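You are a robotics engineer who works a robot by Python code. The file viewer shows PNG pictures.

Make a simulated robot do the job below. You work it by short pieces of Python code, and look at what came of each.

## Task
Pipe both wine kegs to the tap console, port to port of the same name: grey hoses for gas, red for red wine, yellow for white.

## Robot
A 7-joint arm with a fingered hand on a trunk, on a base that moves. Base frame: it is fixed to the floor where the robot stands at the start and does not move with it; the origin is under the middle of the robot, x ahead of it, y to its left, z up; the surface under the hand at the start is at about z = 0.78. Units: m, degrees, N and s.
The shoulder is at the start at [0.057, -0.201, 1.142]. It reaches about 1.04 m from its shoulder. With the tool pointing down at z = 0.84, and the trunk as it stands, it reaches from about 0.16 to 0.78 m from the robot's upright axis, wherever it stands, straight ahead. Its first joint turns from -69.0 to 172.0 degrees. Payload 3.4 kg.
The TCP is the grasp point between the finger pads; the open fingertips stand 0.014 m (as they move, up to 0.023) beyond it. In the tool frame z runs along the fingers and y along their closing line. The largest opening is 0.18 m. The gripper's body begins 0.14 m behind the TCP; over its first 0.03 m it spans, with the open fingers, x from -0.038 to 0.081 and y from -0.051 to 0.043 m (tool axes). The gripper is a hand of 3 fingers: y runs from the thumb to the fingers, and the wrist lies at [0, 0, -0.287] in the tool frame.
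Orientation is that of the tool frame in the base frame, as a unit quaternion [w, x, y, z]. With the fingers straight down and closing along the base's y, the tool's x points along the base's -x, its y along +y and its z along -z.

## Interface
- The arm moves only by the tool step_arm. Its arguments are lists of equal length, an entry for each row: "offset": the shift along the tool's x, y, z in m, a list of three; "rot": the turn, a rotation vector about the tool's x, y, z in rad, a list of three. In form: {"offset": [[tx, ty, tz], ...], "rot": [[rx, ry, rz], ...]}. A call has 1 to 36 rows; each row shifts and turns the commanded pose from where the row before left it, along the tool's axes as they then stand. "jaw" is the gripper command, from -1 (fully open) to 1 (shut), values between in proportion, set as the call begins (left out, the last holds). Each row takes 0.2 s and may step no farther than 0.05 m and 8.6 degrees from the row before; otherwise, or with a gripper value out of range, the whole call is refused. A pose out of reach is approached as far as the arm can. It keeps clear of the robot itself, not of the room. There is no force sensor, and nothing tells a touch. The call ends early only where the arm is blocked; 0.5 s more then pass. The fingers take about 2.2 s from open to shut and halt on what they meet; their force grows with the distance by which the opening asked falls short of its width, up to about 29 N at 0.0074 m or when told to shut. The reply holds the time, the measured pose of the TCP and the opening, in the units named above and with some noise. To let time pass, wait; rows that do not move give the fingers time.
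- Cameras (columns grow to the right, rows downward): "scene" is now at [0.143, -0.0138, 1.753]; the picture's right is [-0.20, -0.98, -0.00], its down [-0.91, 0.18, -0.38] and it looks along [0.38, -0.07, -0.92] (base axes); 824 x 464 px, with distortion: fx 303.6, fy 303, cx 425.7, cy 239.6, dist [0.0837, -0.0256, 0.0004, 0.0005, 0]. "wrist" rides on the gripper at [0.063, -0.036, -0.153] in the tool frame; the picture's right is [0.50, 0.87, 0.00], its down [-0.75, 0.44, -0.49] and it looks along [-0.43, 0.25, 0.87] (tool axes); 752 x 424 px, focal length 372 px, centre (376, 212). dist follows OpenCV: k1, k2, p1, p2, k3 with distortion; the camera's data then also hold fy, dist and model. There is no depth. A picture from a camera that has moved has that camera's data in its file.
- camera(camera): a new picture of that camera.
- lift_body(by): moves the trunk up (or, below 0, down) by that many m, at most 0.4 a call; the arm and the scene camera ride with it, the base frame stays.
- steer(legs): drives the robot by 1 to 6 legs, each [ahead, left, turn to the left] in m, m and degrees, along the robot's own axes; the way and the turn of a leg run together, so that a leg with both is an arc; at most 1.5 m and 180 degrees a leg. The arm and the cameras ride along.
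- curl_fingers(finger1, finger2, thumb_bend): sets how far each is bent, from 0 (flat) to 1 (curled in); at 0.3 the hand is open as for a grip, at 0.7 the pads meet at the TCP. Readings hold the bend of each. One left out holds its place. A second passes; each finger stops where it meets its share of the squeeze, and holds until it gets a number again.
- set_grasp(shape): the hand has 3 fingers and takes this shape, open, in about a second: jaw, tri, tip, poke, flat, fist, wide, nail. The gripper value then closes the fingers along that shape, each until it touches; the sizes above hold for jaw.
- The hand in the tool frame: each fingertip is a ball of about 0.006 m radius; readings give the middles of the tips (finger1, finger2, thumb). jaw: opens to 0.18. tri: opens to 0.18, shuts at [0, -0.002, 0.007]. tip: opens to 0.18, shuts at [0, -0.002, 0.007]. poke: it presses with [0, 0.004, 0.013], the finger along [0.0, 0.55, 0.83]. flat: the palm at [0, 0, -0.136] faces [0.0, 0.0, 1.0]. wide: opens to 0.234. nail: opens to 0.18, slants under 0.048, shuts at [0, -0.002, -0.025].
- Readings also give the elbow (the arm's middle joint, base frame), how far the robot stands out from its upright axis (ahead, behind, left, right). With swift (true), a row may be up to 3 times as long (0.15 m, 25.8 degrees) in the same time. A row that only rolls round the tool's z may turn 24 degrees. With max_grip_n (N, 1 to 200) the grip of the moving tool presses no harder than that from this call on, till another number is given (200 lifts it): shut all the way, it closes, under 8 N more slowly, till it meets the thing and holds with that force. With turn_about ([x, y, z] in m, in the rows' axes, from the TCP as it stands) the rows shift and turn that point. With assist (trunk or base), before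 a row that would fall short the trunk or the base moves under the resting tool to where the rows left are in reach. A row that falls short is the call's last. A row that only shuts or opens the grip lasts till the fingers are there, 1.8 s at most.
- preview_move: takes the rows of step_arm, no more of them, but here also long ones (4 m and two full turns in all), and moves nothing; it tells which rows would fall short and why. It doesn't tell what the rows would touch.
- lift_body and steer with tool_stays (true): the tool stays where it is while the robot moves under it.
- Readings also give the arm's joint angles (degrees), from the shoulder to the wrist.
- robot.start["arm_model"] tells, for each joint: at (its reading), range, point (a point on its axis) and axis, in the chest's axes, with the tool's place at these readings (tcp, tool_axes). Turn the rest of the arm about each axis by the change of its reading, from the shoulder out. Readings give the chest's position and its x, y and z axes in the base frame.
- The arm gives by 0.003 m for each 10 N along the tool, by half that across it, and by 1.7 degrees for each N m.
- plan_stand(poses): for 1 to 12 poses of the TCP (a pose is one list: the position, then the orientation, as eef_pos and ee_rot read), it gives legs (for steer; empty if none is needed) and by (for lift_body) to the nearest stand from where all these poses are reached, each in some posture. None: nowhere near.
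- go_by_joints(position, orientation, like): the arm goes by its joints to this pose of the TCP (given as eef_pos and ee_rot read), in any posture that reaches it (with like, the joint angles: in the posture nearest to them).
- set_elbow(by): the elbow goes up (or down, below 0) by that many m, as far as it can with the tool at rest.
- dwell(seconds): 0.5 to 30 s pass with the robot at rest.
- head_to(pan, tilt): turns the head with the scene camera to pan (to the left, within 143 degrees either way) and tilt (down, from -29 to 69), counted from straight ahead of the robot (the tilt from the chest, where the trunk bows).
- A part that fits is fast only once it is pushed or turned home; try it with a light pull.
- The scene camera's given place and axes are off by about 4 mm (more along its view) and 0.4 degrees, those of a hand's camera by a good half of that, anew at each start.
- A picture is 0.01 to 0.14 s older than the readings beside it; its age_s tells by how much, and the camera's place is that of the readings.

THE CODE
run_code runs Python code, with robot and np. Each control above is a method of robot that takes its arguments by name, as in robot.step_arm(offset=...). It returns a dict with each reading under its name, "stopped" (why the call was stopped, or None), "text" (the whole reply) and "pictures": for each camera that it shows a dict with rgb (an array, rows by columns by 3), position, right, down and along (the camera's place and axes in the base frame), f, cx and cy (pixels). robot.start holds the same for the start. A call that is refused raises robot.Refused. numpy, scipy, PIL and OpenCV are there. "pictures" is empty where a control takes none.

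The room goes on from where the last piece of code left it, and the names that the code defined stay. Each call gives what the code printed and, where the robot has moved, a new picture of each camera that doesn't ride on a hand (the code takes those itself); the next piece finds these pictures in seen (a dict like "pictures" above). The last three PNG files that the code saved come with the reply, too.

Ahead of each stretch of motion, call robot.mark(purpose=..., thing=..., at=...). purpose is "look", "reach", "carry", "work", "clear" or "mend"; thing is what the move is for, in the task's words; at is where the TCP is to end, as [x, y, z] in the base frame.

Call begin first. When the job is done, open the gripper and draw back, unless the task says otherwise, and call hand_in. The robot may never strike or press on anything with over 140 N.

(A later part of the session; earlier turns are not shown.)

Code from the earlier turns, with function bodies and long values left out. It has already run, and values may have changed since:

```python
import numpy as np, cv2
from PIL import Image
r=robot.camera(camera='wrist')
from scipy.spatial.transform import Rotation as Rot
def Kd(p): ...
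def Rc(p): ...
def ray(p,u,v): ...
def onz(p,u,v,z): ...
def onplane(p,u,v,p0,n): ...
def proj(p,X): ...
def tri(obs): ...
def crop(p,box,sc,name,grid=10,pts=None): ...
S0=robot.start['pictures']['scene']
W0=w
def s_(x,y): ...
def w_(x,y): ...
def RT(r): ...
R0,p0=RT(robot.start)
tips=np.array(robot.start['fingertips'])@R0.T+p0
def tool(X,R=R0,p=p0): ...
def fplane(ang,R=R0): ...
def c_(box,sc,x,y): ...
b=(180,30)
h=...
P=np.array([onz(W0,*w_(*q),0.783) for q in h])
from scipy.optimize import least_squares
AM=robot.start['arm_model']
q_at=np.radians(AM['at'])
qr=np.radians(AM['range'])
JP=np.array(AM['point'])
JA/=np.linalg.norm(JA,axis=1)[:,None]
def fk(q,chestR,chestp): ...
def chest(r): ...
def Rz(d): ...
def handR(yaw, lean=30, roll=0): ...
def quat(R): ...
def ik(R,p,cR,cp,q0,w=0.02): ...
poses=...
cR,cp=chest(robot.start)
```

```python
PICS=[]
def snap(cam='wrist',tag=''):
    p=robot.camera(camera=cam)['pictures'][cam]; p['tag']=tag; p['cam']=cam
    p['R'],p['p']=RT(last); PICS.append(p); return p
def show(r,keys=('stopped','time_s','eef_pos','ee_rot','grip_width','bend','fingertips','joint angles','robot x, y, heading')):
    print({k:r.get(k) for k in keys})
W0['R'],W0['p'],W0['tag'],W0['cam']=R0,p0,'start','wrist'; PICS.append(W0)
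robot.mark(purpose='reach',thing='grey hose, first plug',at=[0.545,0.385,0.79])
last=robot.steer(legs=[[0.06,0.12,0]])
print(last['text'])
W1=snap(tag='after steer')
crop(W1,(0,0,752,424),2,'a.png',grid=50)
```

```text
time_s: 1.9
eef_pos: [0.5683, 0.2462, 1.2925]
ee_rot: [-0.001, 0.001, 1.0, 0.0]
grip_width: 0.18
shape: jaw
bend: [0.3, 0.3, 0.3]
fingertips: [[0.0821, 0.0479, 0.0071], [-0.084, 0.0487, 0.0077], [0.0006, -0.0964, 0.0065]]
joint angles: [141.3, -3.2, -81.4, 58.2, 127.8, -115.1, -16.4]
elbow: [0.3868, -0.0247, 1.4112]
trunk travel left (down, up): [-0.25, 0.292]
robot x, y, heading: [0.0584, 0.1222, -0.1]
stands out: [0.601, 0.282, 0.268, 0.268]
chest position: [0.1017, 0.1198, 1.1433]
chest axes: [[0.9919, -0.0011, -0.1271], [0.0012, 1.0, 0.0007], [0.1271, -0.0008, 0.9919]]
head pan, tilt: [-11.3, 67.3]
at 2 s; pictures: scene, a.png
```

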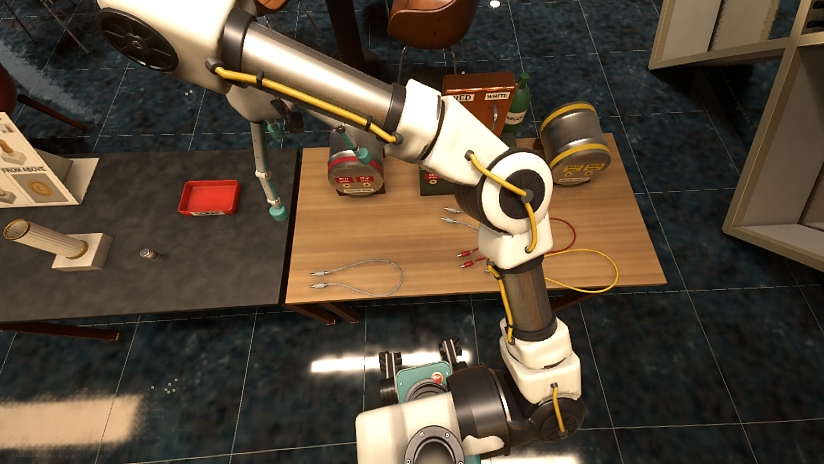

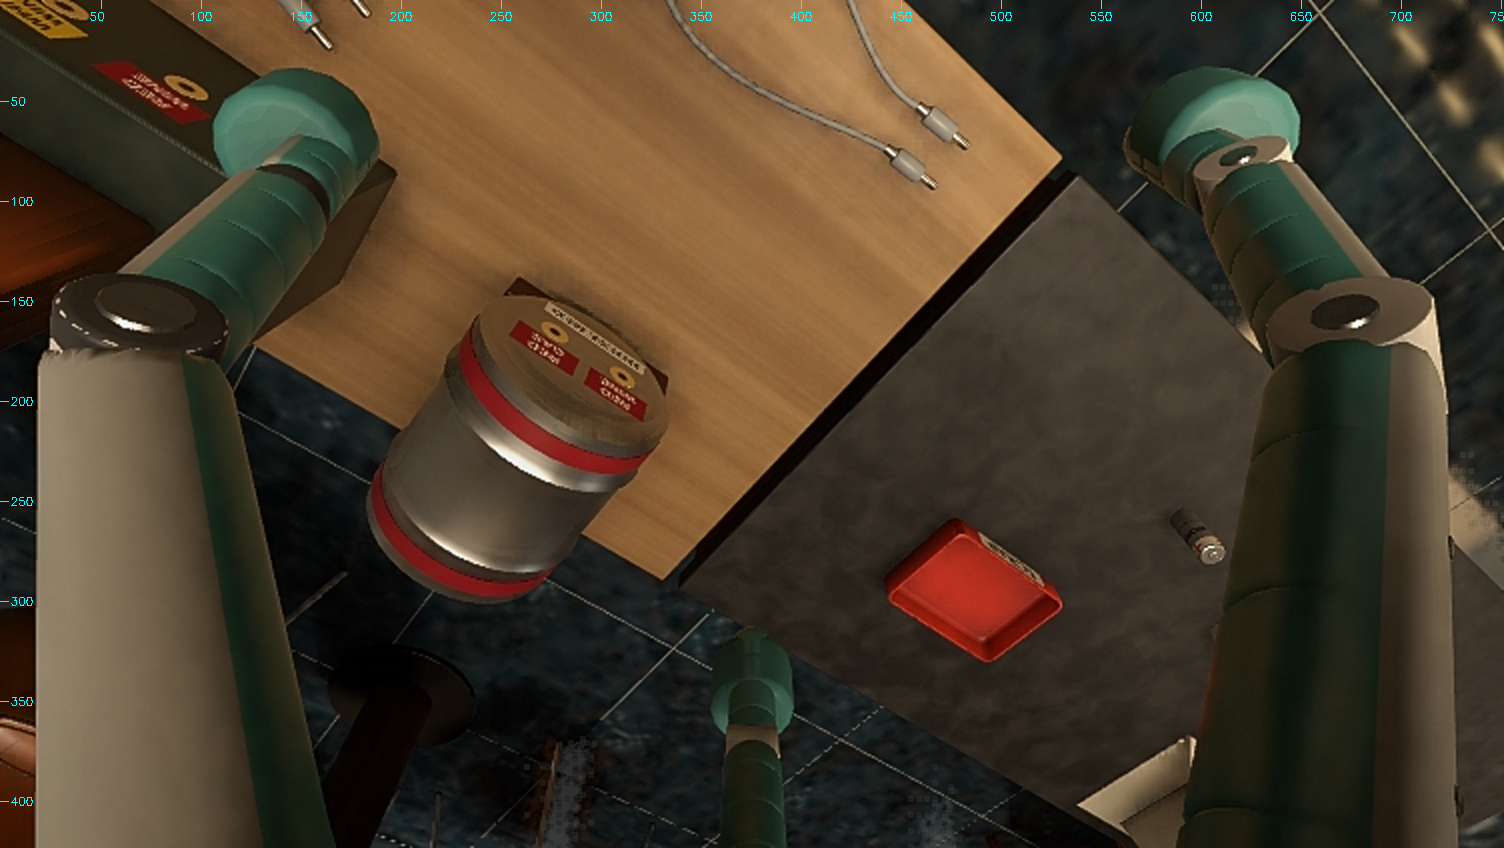

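```python
S1=seen['scene']
for n,a,b in [('tbl nl',(1117,283),(1062,157)),('keg wine',(714,486),(622,377)),('keg gas',(655,447),(555,333)),('con rwine',(339,244),(186,87)),
 ('g1 a',(979,292),(908,166)),('g1 b',(1008,256),(941,125)),('g1 a tip',(1000,310),(935,187)),('g1 b tip',(1032,274),(968,147)),('g2 a tip',(454,192),(330,48)),('con bl',(505,295),(397,173)),('cradle',(612,385),(519,277))]:
    print(n,*tri([(W0,*w_(*a)),(W1,*w_(*b))]))
crop(S1,(410,60,680,310),5,'a.png',grid=20)
crop(W1,(425,35,500,105),14,'b.png')
```

```text
tbl nl [0.4717 0.4959 0.7782] [0.0002 0.0002]
keg wine [0.7957 0.2508 0.8804] [0.0003 0.0003]
keg gas [0.7896 0.1866 0.8739] [0.0007 0.0007]
con rwine [ 0.7427 -0.1042  0.8819] [0.0007 0.0007]
g1 a [0.5413 0.3821 0.7952] [0.001 0.001]
g1 b [0.5024 0.3898 0.7819] [0.0001 0.0001]
g1 a tip [0.5453 0.4135 0.7887] [0.0002 0.0002]
g1 b tip [0.5049 0.4211 0.7791] [0.0003 0.0003]
g2 a tip [ 0.6949 -0.0613  0.7933] [0.0004 0.0004]
con bl [0.7667 0.0078 0.7799] [0.0004 0.0004]
cradle [0.7989 0.1332 0.7861] [0.0004 0.0004]
at 2 s; pictures: a.png, b.png
```

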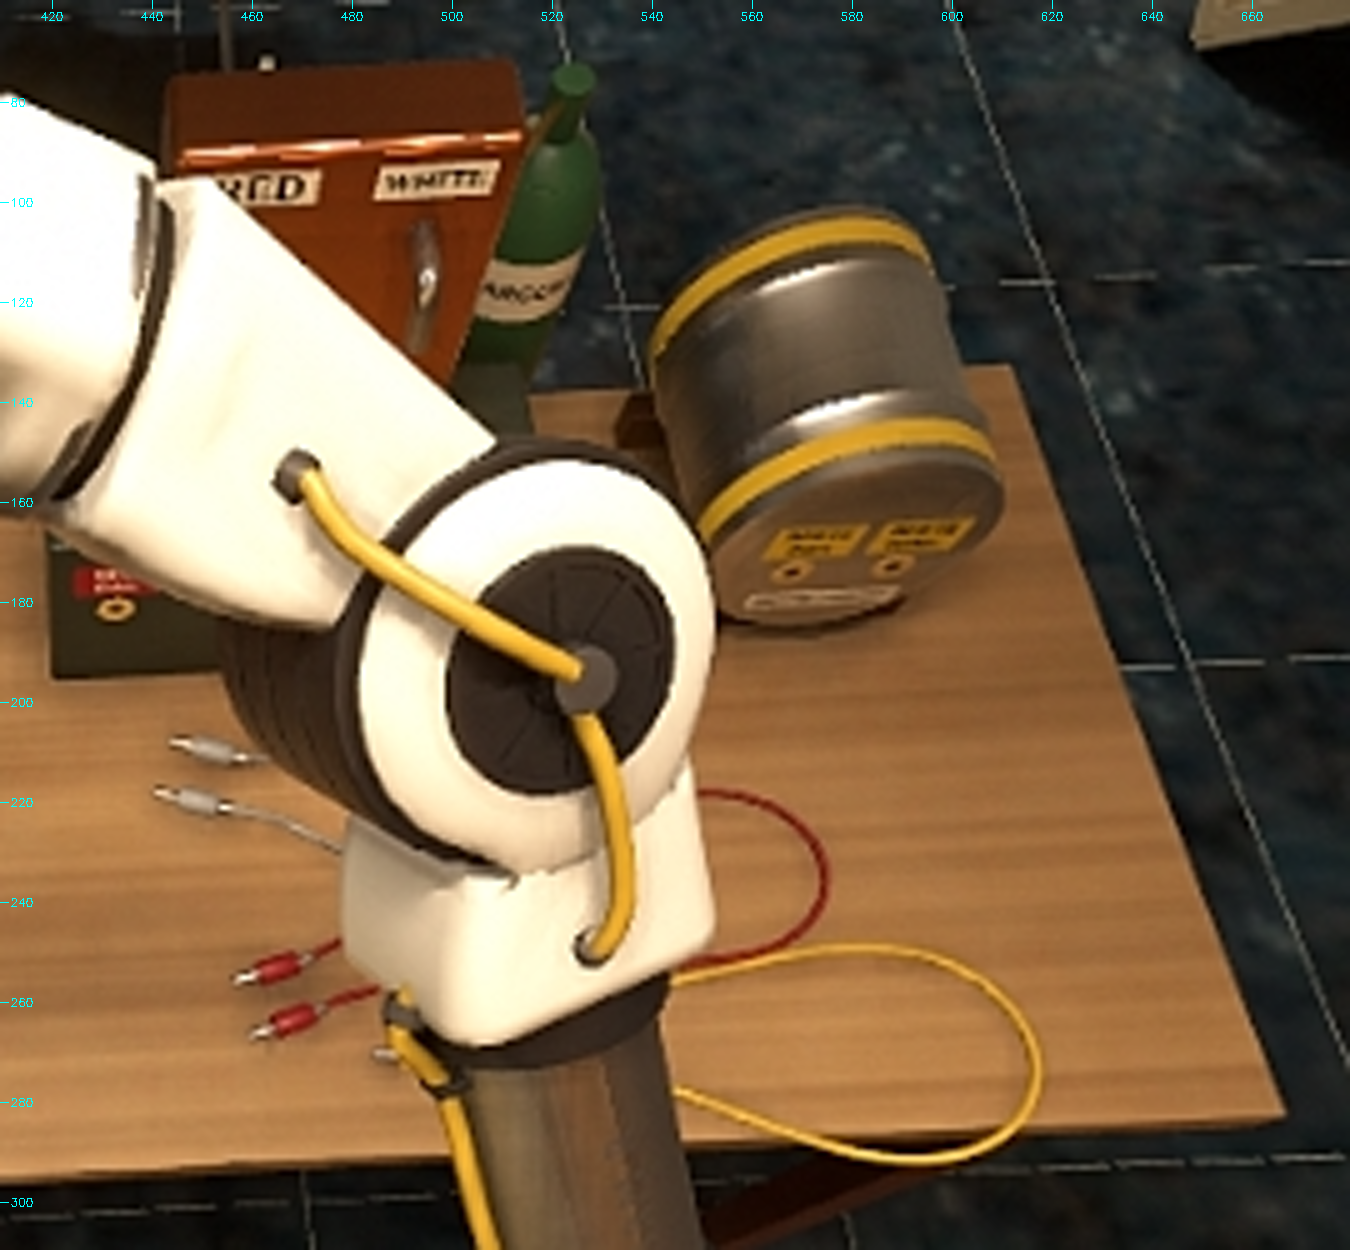

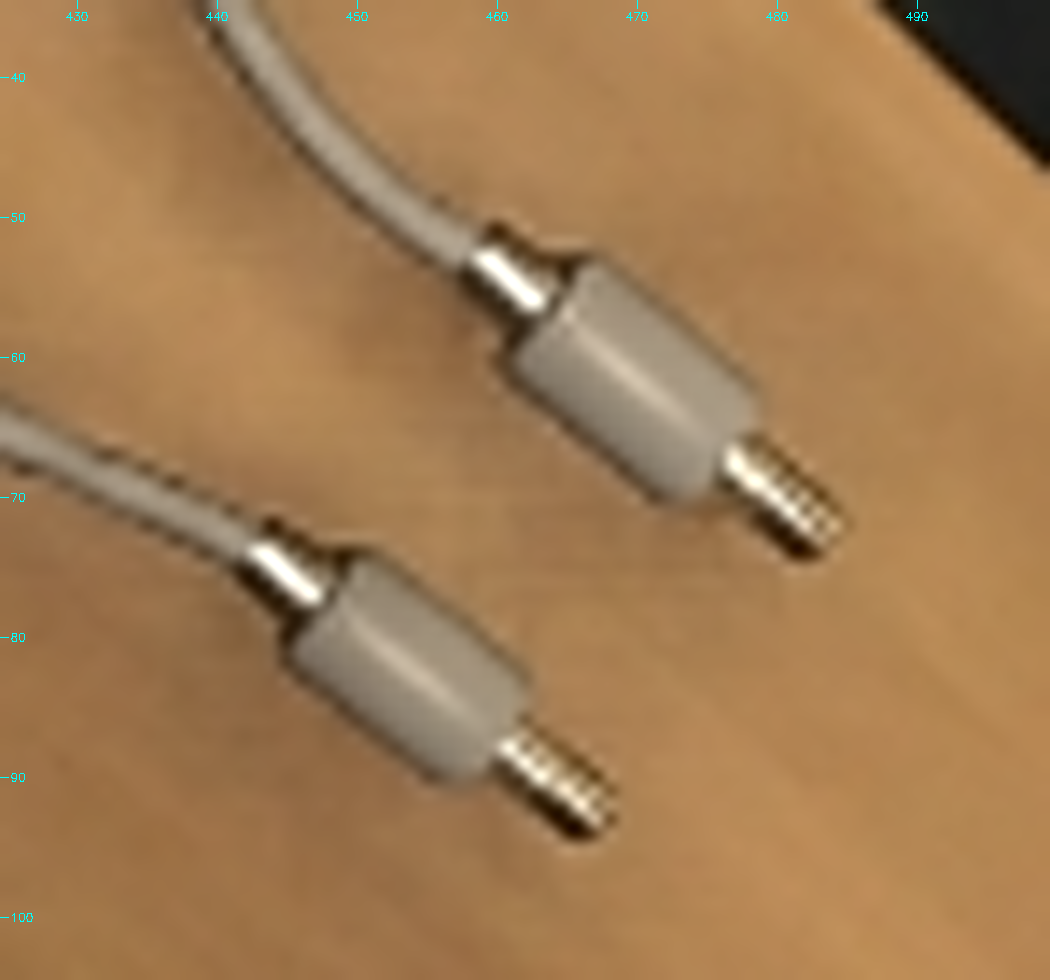

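```python
from scipy.interpolate import CubicSpline, PchipInterpolator
from scipy.spatial.transform import Slerp, RotationSpline
cmdR,cmdp=RT(last)
def plan(way,vmax=0.04,wmax=7.0,nmin=2,R=None,p=None):
    """way: list of (R,p). smooth path, eased at both ends -> rows"""
    R=cmdR if R is None else R; p=cmdp if p is None else p
    Rs=[R]+[a for a,b in way]; Ps=np.array([p]+[np.array(b,float) for a,b in way])
    d=[max(np.linalg.norm(Ps[i+1]-Ps[i])/vmax,np.degrees(Rot.from_matrix(Rs[i].T@Rs[i+1]).magnitude())/wmax,1e-3) for i in range(len(way))]
    t=np.r_[0,np.cumsum(d)]
    fp=PchipInterpolator(t,Ps); sl=Slerp(t,Rot.from_matrix(np.array(Rs)))
    T=np.linspace(0,t[-1],400); PP=fp(T); RR=sl(T)
    c=np.maximum(np.linalg.norm(np.diff(PP,axis=0),axis=1)/vmax,np.degrees((RR[:-1].inv()*RR[1:]).magnitude())/wmax)
    s=np.r_[0,np.cumsum(c+1e-9)]
    n=max(nmin,int(np.ceil(s[-1]))+(2 if s[-1]>3 else 1))
    wts=np.array([min(1,(i+1)/3,(n-i)/3) for i in range(n)]) if n>4 else np.ones(n)
    while (wts/wts.sum()*s[-1]).max()>1.02:
        n+=1; wts=np.array([min(1,(i+1)/3,(n-i)/3) for i in range(n)]) if n>4 else np.ones(n)
    ts=np.clip(np.interp(np.cumsum(wts)/wts.sum()*s[-1],s,T),0,t[-1])
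    off=[];rot=[];poses=[]
    for x in ts:
        Rn=sl(x).as_matrix();pn=fp(x)
        off.append((R.T@(pn-p)).tolist()); rot.append(Rot.from_matrix(R.T@Rn).as_rotvec().tolist()); R,p=Rn,pn; poses.append((R,p))
    return off,rot,poses
def err():
    R,p=RT(last); return (p-cmdp)*1000,np.degrees(Rot.from_matrix(R@cmdR.T).as_rotvec())
def go(way,vmax=0.04,wmax=7.0,nmin=2,quiet=False,**kw):
    global cmdR,cmdp,last
    off,rot,poses=plan(way,vmax,wmax,nmin)
    for i in range(0,len(off),36):
        last=robot.step_arm(offset=off[i:i+36],rot=rot[i:i+36],**kw)
        cmdR,cmdp=poses[min(i+36,len(off))-1]
        if last['stopped']:
            print('STOPPED',last['stopped']); print(last['text']); cmdR,cmdp=RT(last); break
    if not quiet: print('rows',len(off),'t',last['time_s'],'pos',last['eef_pos'],'err mm,deg',*[np.round(e,2) for e in err()],'q',last['joint angles'],'w',last['grip_width'])
    return last
def prev(way,vmax=0.04,wmax=7.0):
    off,rot,_=plan(way,vmax,wmax); return robot.preview_move(offset=off[:36],rot=rot[:36])['text'],len(off)
LEAN=35
Rg=handR(83,LEAN)
pre=np.array([0.542,0.385,0.787])+Rg@np.array([0,0.011,-0.010])+[0,0,0.10]
print(pre,prev([(Rg,pre)]))
```

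```text
[0.5304 0.3806 0.8952] ('every row is in reach\nfingertips at the last pose, as now bent (base frame): [[0.474, 0.323, 0.841], [0.49, 0.458, 0.937], [0.625, 0.373, 0.889]]', 15)
at 2 s; pictures: scene
```

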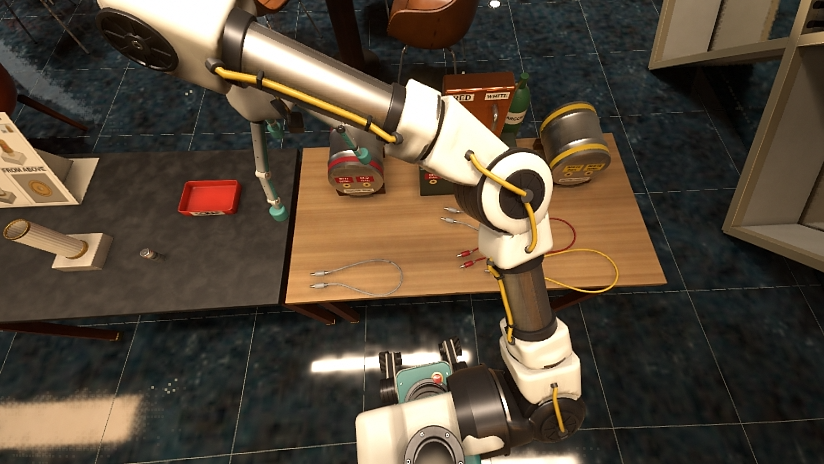

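```python
robot.mark(purpose='reach',thing='grey hose, first plug',at=[0.531,0.381,0.795])
go([(Rg,pre)],jaw=0.42)
show(last)
W2=snap(tag='pre a')
R,p=RT(last); tips=np.array(last['fingertips'])@R.T+p
crop(W2,(0,0,752,424),2,'a.png',grid=50,pts=proj(W2,tips))
S2=snap('scene')
crop(S2,(260,120,680,320),4,'b.png',grid=20,pts=proj(S2,tips))
```

```text
rows 15 t 6.3 pos [0.5296, 0.3803, 0.8936] err mm,deg [-0.78 -0.35 -1.59] [ 0.07  0.31 -0.21] q [102.5, 14.4, -99.8, 118.4, 75.1, -48.0, -62.3] w 0.052
{'stopped': None, 'time_s': 6.3, 'eef_pos': [0.5296, 0.3803, 0.8936], 'ee_rot': [0.224, -0.63, 0.716, 0.201], 'grip_width': 0.052, 'bend': [0.58, 0.58, 0.58], 'fingertips': [[0.0286, 0.0159, 0.0073], [-0.0285, 0.0159, 0.0069], [-0.0004, -0.0315, 0.0069]], 'joint angles': [102.5, 14.4, -99.8, 118.4, 75.1, -48.0, -62.3], 'robot x, y, heading': [0.0577, 0.1174, -0.1]}
at 6 s; pictures: scene, a.png, b.png
```

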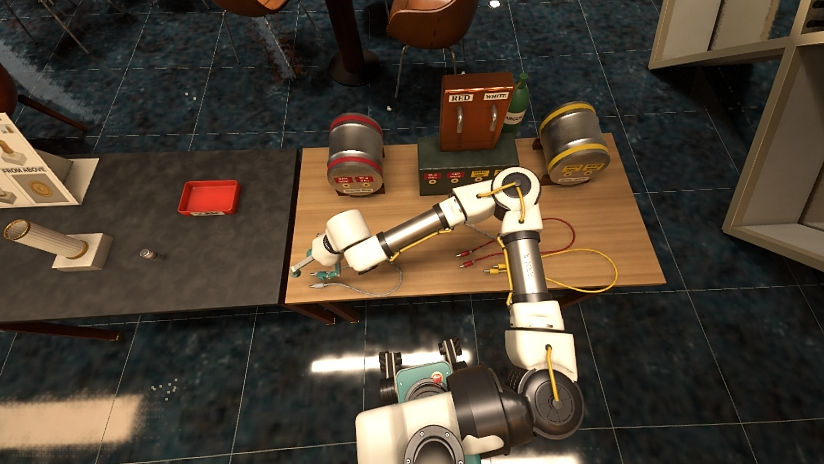

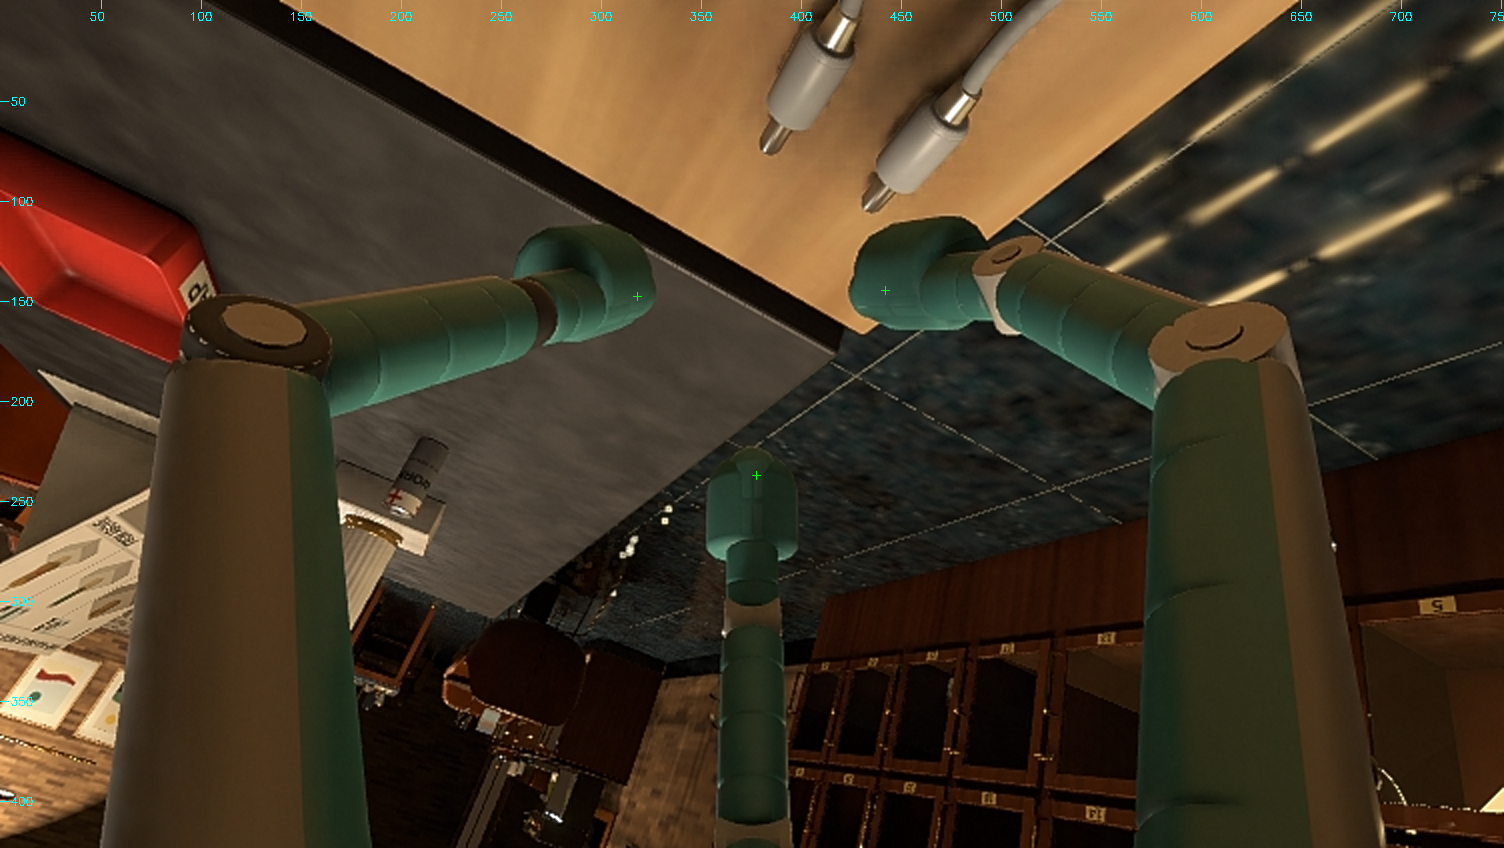

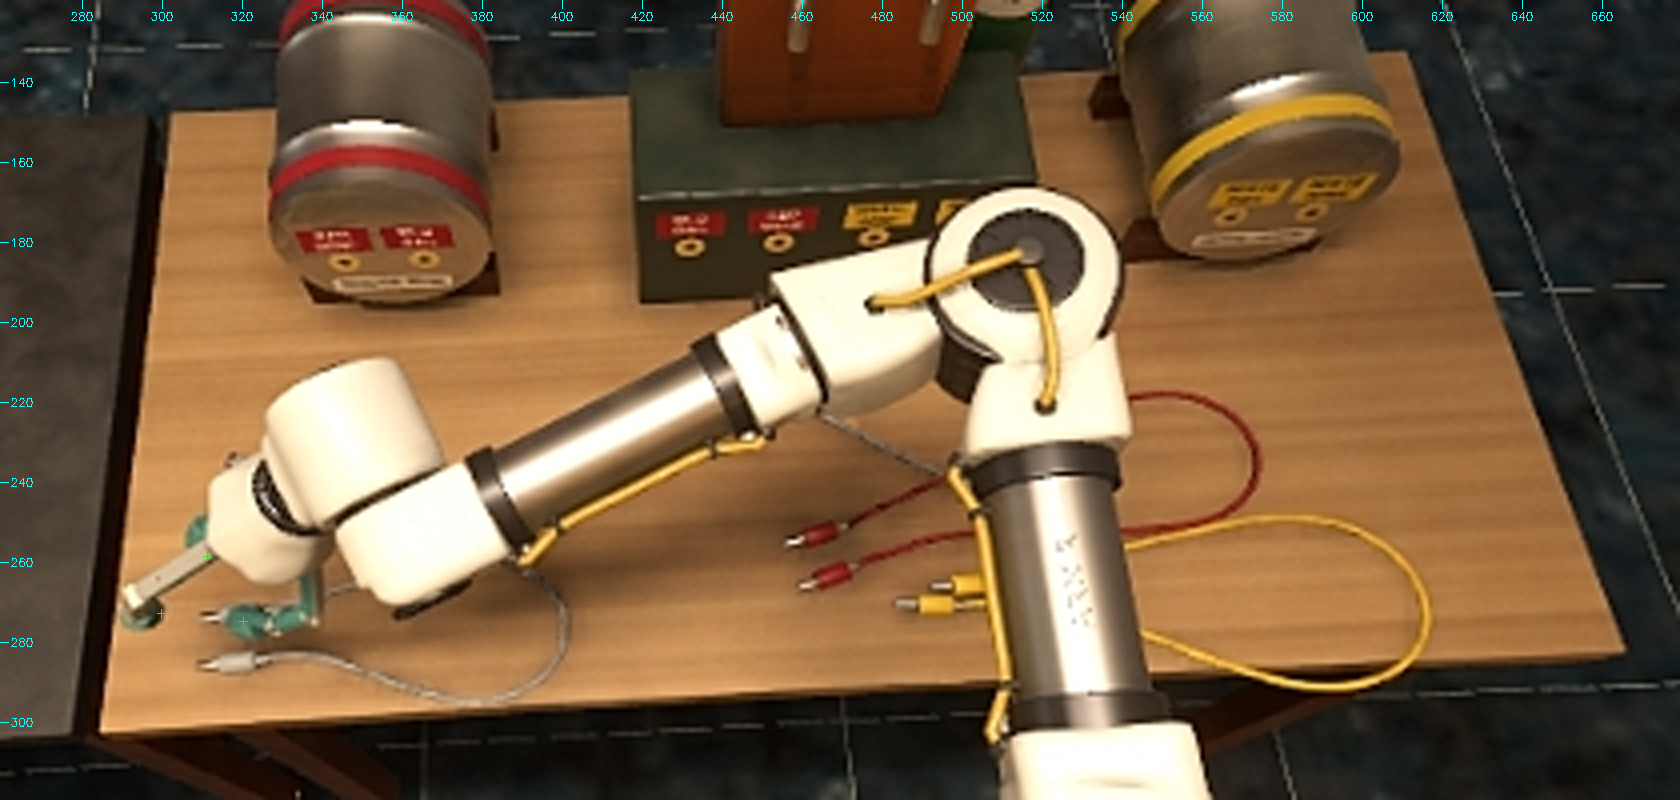

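```python
def finger_pt(cam,ang,u,v,side=0):
    R,p=cam['R'],cam['p']; n,e=fplane(ang,R)
    s=np.sign((cam['position']-p)@n)
    X=tool(onplane(cam,u,v,p+n*s*side,n),R,p); return round(X@e,4),round(X[2],4)
print('open',finger_pt(W0,-90,71,154,0.009),finger_pt(W0,30,672,155.5,0.009),finger_pt(W0,30,618.5,77.5,0.007))
print('0.58',finger_pt(W2,-90,132,162,0.009),finger_pt(W2,30,607,167,0.009),finger_pt(W2,30,503,125.5,0.007))
crop(W2,(365,0,515,115),9,'a.png')
crop(W2,(240,95,520,300),5,'b.png',pts=proj(W2,tips),grid=20)
```

```text
open (np.float64(0.0742), np.float64(-0.083)) (np.float64(0.074), np.float64(-0.0832)) (np.float64(0.0902), np.float64(-0.0341))
0.58 (np.float64(0.0687), np.float64(-0.0768)) (np.float64(0.0643), np.float64(-0.0737)) (np.float64(0.0553), np.float64(-0.0199))
at 6 s; pictures: a.png, b.png
```

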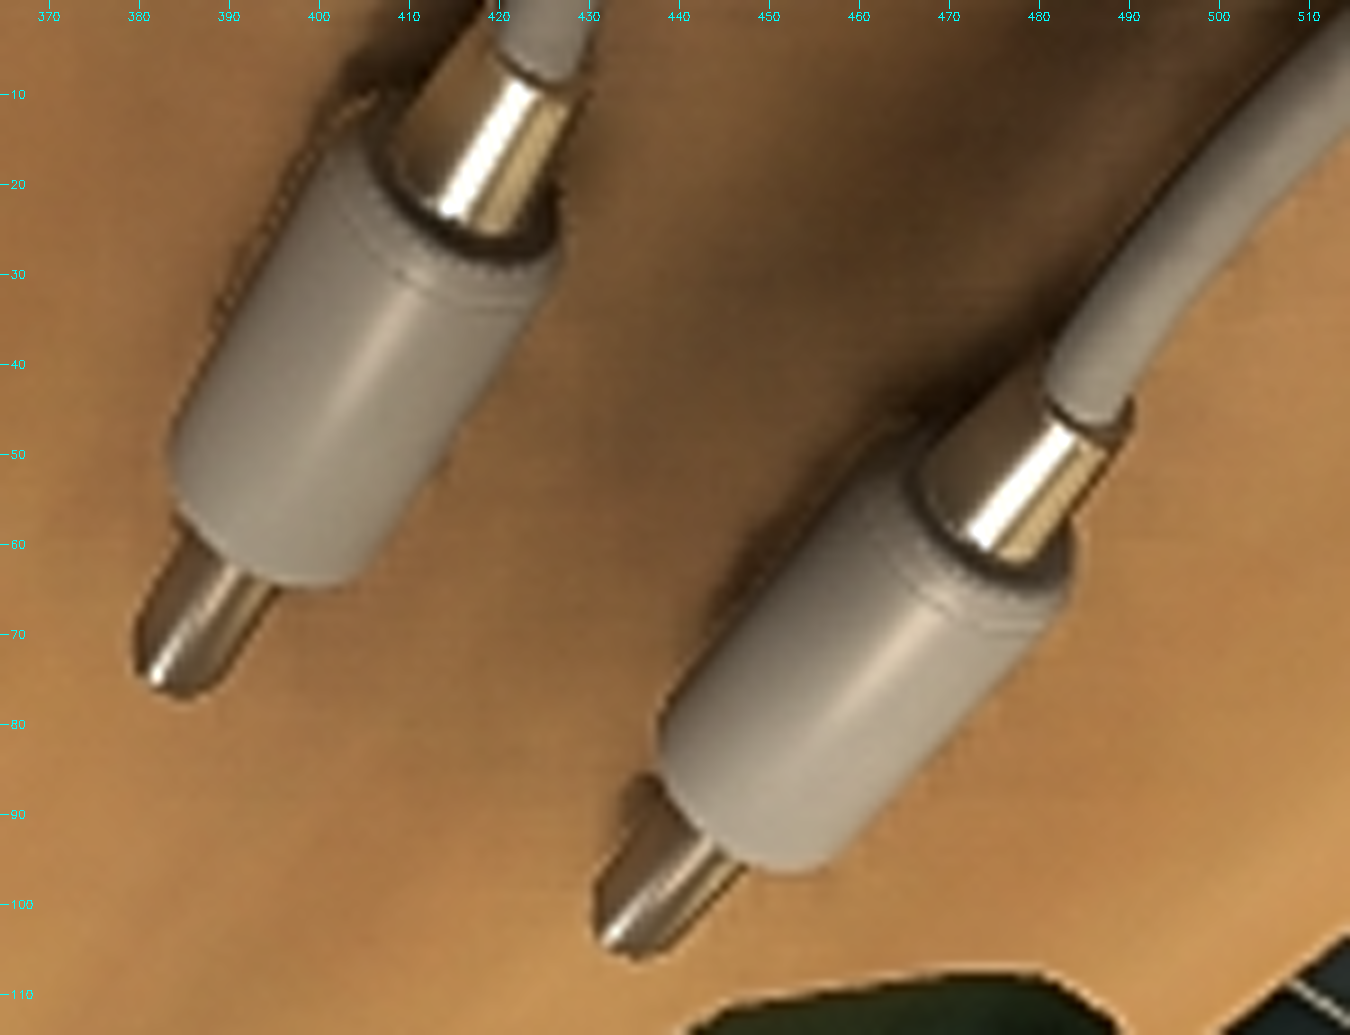

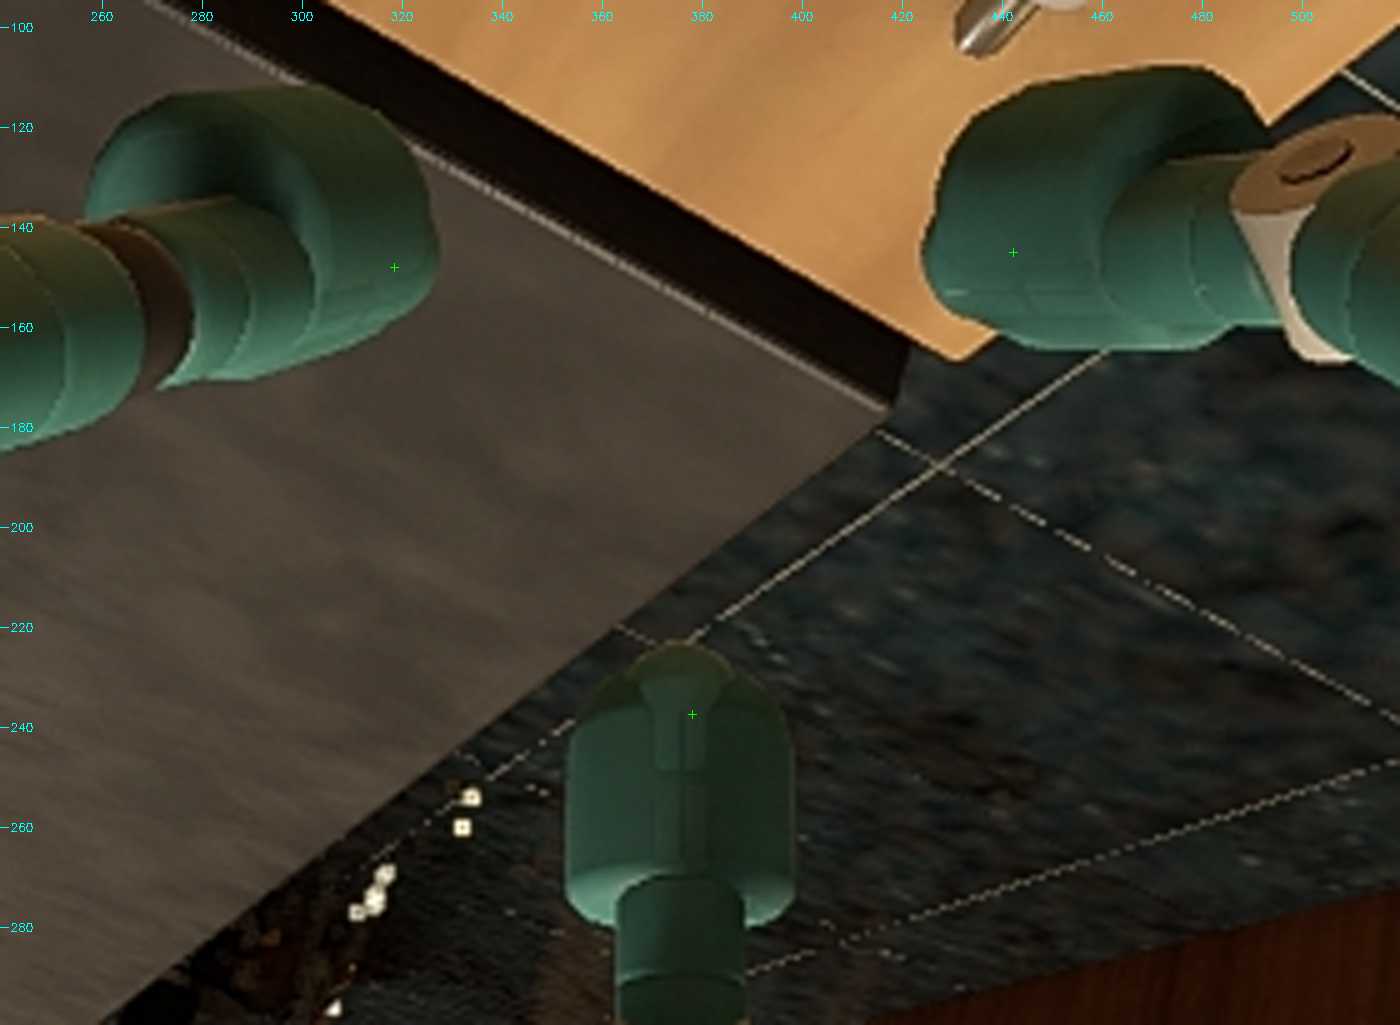

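```python
from scipy.spatial import ConvexHull
from scipy.ndimage import map_coordinates, gaussian_filter
DIM=dict(rb=0.0075,lb=0.027,rp=0.0035,lp=0.018,rt=0.002,lt=0.003,rf0=0.0053,rf1=0.0036,lf=0.011)
def parts(D):
    c=0.0006
    return {'pin':[(0,D['rp']),(D['lp']-D['lt'],D['rp']),(D['lp'],D['rt'])],
            'body':[(-D['lb'],D['rb']-c),(-D['lb']+c,D['rb']),(-c,D['rb']),(0,D['rb']-c)],
            'fer':[(-D['lb']-D['lf'],D['rf1']),(-D['lb'],D['rf0'])]}
def axisR(yaw,pitch): return Rot.from_euler('ZY',[yaw,-pitch],degrees=True).as_matrix()
NA=48; ANG=np.arange(NA)*2*np.pi/NA
def ringpts(prof): return np.array([[s,r*np.cos(a),r*np.sin(a)] for s,r in prof for a in ANG])
def pj(cam,X):
    Xc=(np.atleast_2d(X)-cam['position'])@cam['M']
    return Xc[:,:2]/Xc[:,2:]*cam['f']+[cam['cx'],cam['cy']]
MNT=np.zeros(6)   # mount correction in camera axes: shift (m), turn (rad)
def cal(cam,m=None,dp=None):
    m=MNT if m is None else m
    M=Rc(cam); pos=cam['position']+M@m[:3]; M=M@Rot.from_rotvec(m[3:]).as_matrix()
    if dp is not None:
        Q=Rot.from_rotvec(dp[3:]).as_matrix(); pos=cam['p']+dp[:3]+Q@(pos-cam['p']); M=Q@M
    c=dict(cam); c.update(position=pos,M=M,right=M[:,0],down=M[:,1],along=M[:,2]); return c
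def silh(cam,c,A,D,step=1.5,use=('pin','body','fer')):
    PT=parts(D); H={}; out=[]
    for k,prof in PT.items():
        uv=pj(cam,ringpts(prof)@A.T+c); H[k]=(uv,ConvexHull(uv))
    for k in use:
        uv,h=H[k]; v=h.vertices; acc=0
        for i,j in zip(v,np.roll(v,-1)):
            e=uv[j]-uv[i]; L=np.linalg.norm(e)
            if L<1e-6: continue
            n=np.array([e[1],-e[0]])/L
            while acc<L:
                t=acc/L; q=uv[i]+t*e; acc+=step
                if any((H[o][1].equations@np.r_[q,1]).max()<1.2 for o in PT if o!=k and not (k=='body' and o=='pin')): continue
                out.append((k,i,j,t,q,n))
            acc-=L
    return out
def lab(cam):
    if 'lab' not in cam: cam['lab']=gaussian_filter(cv2.cvtColor(cam['rgb'].astype(np.float32)/255,cv2.COLOR_RGB2Lab),(0.5,0.5,0))*np.array([1,1.5,1.5],np.float32)
    return cam['lab']
def edge(cam,q,n,rng=2.5):
    s=np.arange(-rng-0.5,rng+0.51,0.25); P=q+s[:,None]*n
    if P.min()<1 or P[:,0].max()>750 or P[:,1].max()>422: return None
    L=lab(cam); v=np.stack([map_coordinates(L[...,c],[P[:,1],P[:,0]],order=1) for c in range(3)],1)
    g=np.linalg.norm(v[4:]-v[:-4],axis=1); s=s[2:-2]
    k=np.argmax(g*np.exp(-0.25*(s/rng)**2))
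    if k in(0,len(g)-1) or g[k]<3: return None
    lo,hi=max(0,k-2),min(len(g),k+3); w_=g[lo:hi]**4
    return q+n*(s[lo:hi]@w_/w_.sum())
def match(cam,c,A,D,rng=2.5,mask=None,use=('pin','body','fer')):
    out=[]
    for k,i,j,t,q,n in silh(cam,c,A,D,use=use):
        if mask is not None and not mask(q): continue
        e=edge(cam,q,n,rng)
        if e is not None: out.append((k,i,j,t,e,n))
    return out
def resid(cam,c,A,D,ms):
    if not ms: return np.zeros(0)
    UV={k:pj(cam,ringpts(pr)@A.T+c) for k,pr in parts(D).items()}
    return np.array([((1-t)*UV[k][i]+t*UV[k][j]-e)@n for k,i,j,t,e,n in ms])
def ov(cam,plugs,name,sc=9,pad=18,extra=None,box=None):
    pts=np.array([q for c,A in plugs for *_,q,n in silh(cam,c,A,DIM,step=1.0)])
    if extra is not None: pts=np.vstack([pts,extra]) if len(pts) else np.array(extra)
    x0,y0=np.maximum(0,pts.min(0).astype(int)-pad); x1,y1=np.minimum([752,424],pts.max(0).astype(int)+pad)
    if box: x0,y0,x1,y1=box
    sc=min(sc,1300//(x1-x0),1000//(y1-y0))
    crop(cam,(x0,y0,x1,y1),sc,name)
    im=np.array(Image.open(name))
    for u,v in pts: cv2.circle(im,(int(round((u-x0+.5)*sc-.5)),int(round((v-y0+.5)*sc-.5))),1,(0,255,0),-1)
    Image.fromarray(im).save(name)
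for c_ in (W0,W1,W2): lab(c_)
def fitplug(cam,x0,z,pitch=0,rngs=(5,3,2,2),mask=None,use=('pin','body','fer')):
    x=np.array(x0,float)
    for rng in rngs:
        ms=match(cam,np.r_[x[:2],z],axisR(x[2],pitch),DIM,rng,mask,use)
        s=least_squares(lambda y:resid(cam,np.r_[y[:2],z],axisR(y[2],pitch),DIM,ms),x,loss='cauchy',f_scale=0.6,x_scale=[.001,.001,2]); x=s.x
    return x,np.median(np.abs(s.fun)),len(ms)
def guess(cam,rear,tip,z):
    a,b=onz(cam,*rear,z),onz(cam,*tip,z); d=(b-a)/np.linalg.norm(b-a)
    c=(a+d*DIM['lb']+b-d*DIM['lp'])/2
    return [c[0],c[1],np.degrees(np.arctan2(d[1],d[0]))]
zt=0.7875; G={}
for nm,cam,rear,tip in [('a0',W0,(483,141),(500,154)),('b0',W0,(498,123),(516,137)),('a1',W1,(447.5,77),(467,93.5)),('b1',W1,(464,56),(483.5,73)),('a2',W2,(415,18),(384,74)),('b2',W2,(474,53),(434.5,103))]:
    G[nm]=fitplug(cal(cam),guess(cal(cam),rear,tip,zt),zt); print(nm,G[nm])
ov(cal(W2),[(np.r_[G[k][0][:2],zt],axisR(G[k][0][2],0)) for k in('a2','b2')],'a.png')
ov(cal(W1),[(np.r_[G[k][0][:2],zt],axisR(G[k][0][2],0)) for k in('a1','b1')],'b.png',sc=12)
```

```text
a0 (array([ 0.5434,  0.3987, 82.195 ]), np.float64(0.4264904343087154), 41)
b0 (array([ 0.5033,  0.4019, 81.9051]), np.float64(0.465945439292609), 40)
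a1 (array([ 0.5447,  0.3969, 78.9464]), np.float64(0.2993470146563677), 41)
b1 (array([ 0.5046,  0.401 , 85.8933]), np.float64(0.4205951112891612), 45)
a2 (array([ 0.545 ,  0.4014, 85.261 ]), np.float64(0.49821430613401596), 120)
b2 (array([ 0.5048,  0.4051, 85.3686]), np.float64(0.6209435342462094), 119)
at 6 s; pictures: a.png, b.png
```

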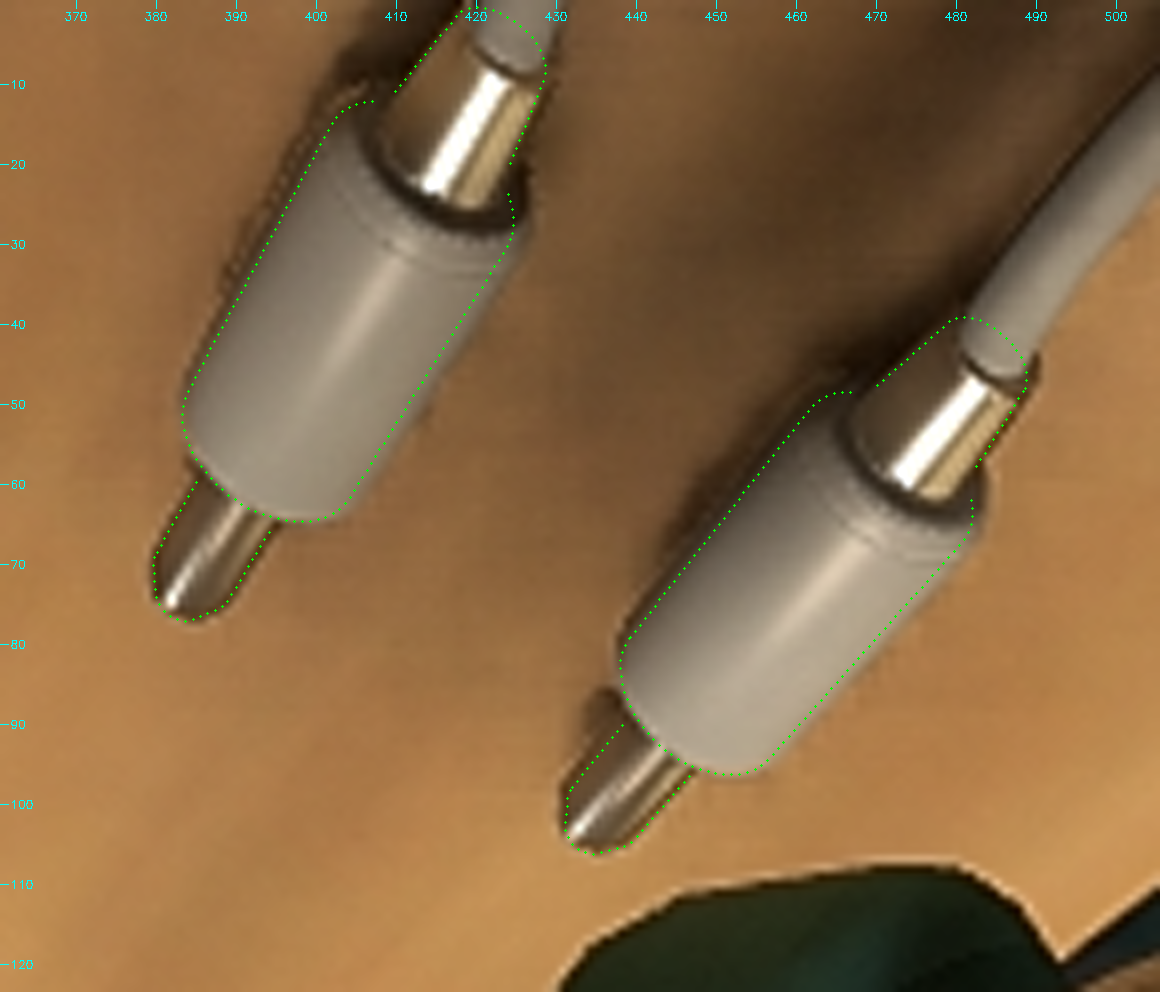

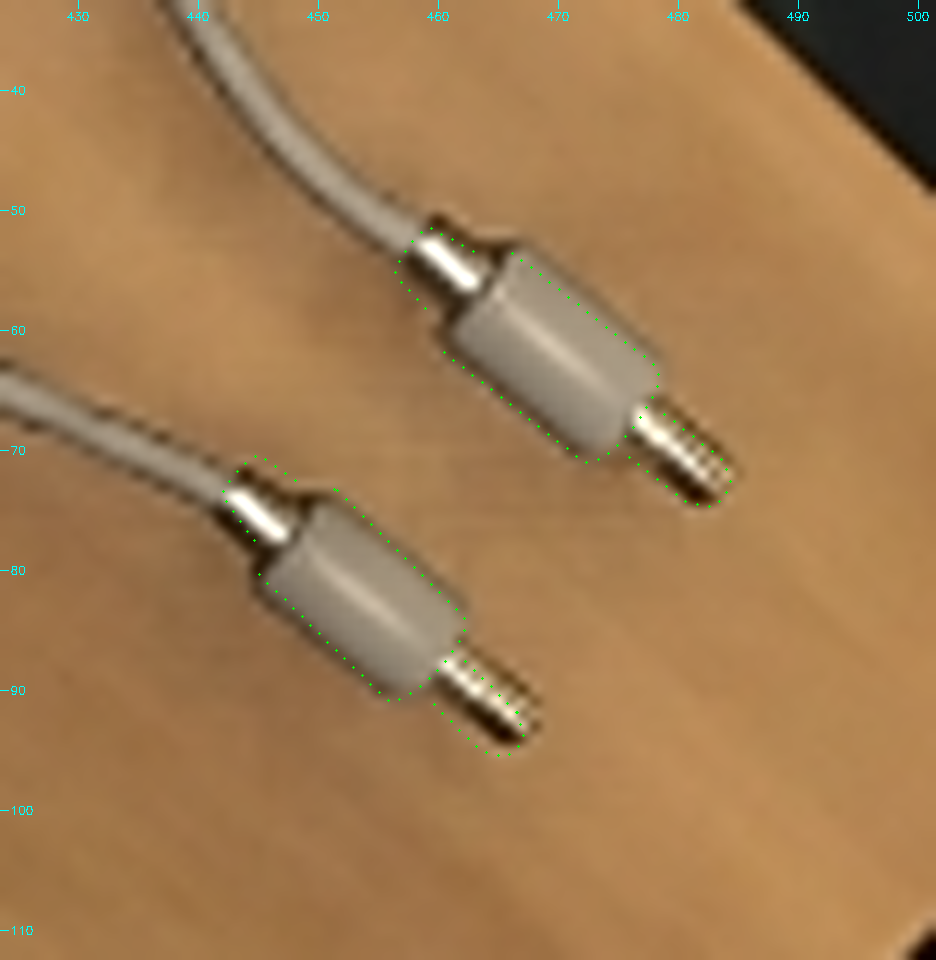

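```python
def montage(items,name,h=10,sc=14,cols=4):
    tiles=[]
    for cam,u,v in items:
        u0,v0=int(round(u))-h,int(round(v))-h
        pad=cv2.copyMakeBorder(cam['rgb'],40,40,40,40,cv2.BORDER_CONSTANT)
        t=cv2.resize(pad[v0+40:v0+41+2*h,u0+40:u0+41+2*h],None,fx=sc,fy=sc,interpolation=cv2.INTER_CUBIC)
        t=(255*(t/255.)**0.75).astype(np.uint8)
        cv2.drawMarker(t,(int(round((u-u0+.5)*sc-.5)),int(round((v-v0+.5)*sc-.5))),(0,255,0),cv2.MARKER_CROSS,11,1)
        cv2.putText(t,'%.1f %.1f'%(u,v),(3,14),0,0.45,(0,255,255),1)
        tiles.append(cv2.copyMakeBorder(t,2,2,2,2,cv2.BORDER_CONSTANT,value=(255,255,255)))
    while len(tiles)%cols: tiles.append(np.zeros_like(tiles[0]))
    Image.fromarray(np.vstack([np.hstack(tiles[i:i+cols]) for i in range(0,len(tiles),cols)])).save(name)
montage([(W0,558.5,141.3),(W1,531,78.3),(W2,431,166.8),(W0,567,149),(W1,538.5,86),(W2,417.5,176.3),(W0,339,309.3),(W0,361.5,322.3),(W1,331.5,289.8),(W0,252.3,147.3),(W1,198,86.3),(W0,305.8,191.8)],'a.png')
montage([(W2,327.5,143),(W2,424,146),(W2,375.7,223),(W0,375.5,312.8),(W0,189.3,70),(W0,561,72)],'b.png',h=18,sc=11,cols=3)
```

```text
at 6 s; pictures: a.png, b.png
```

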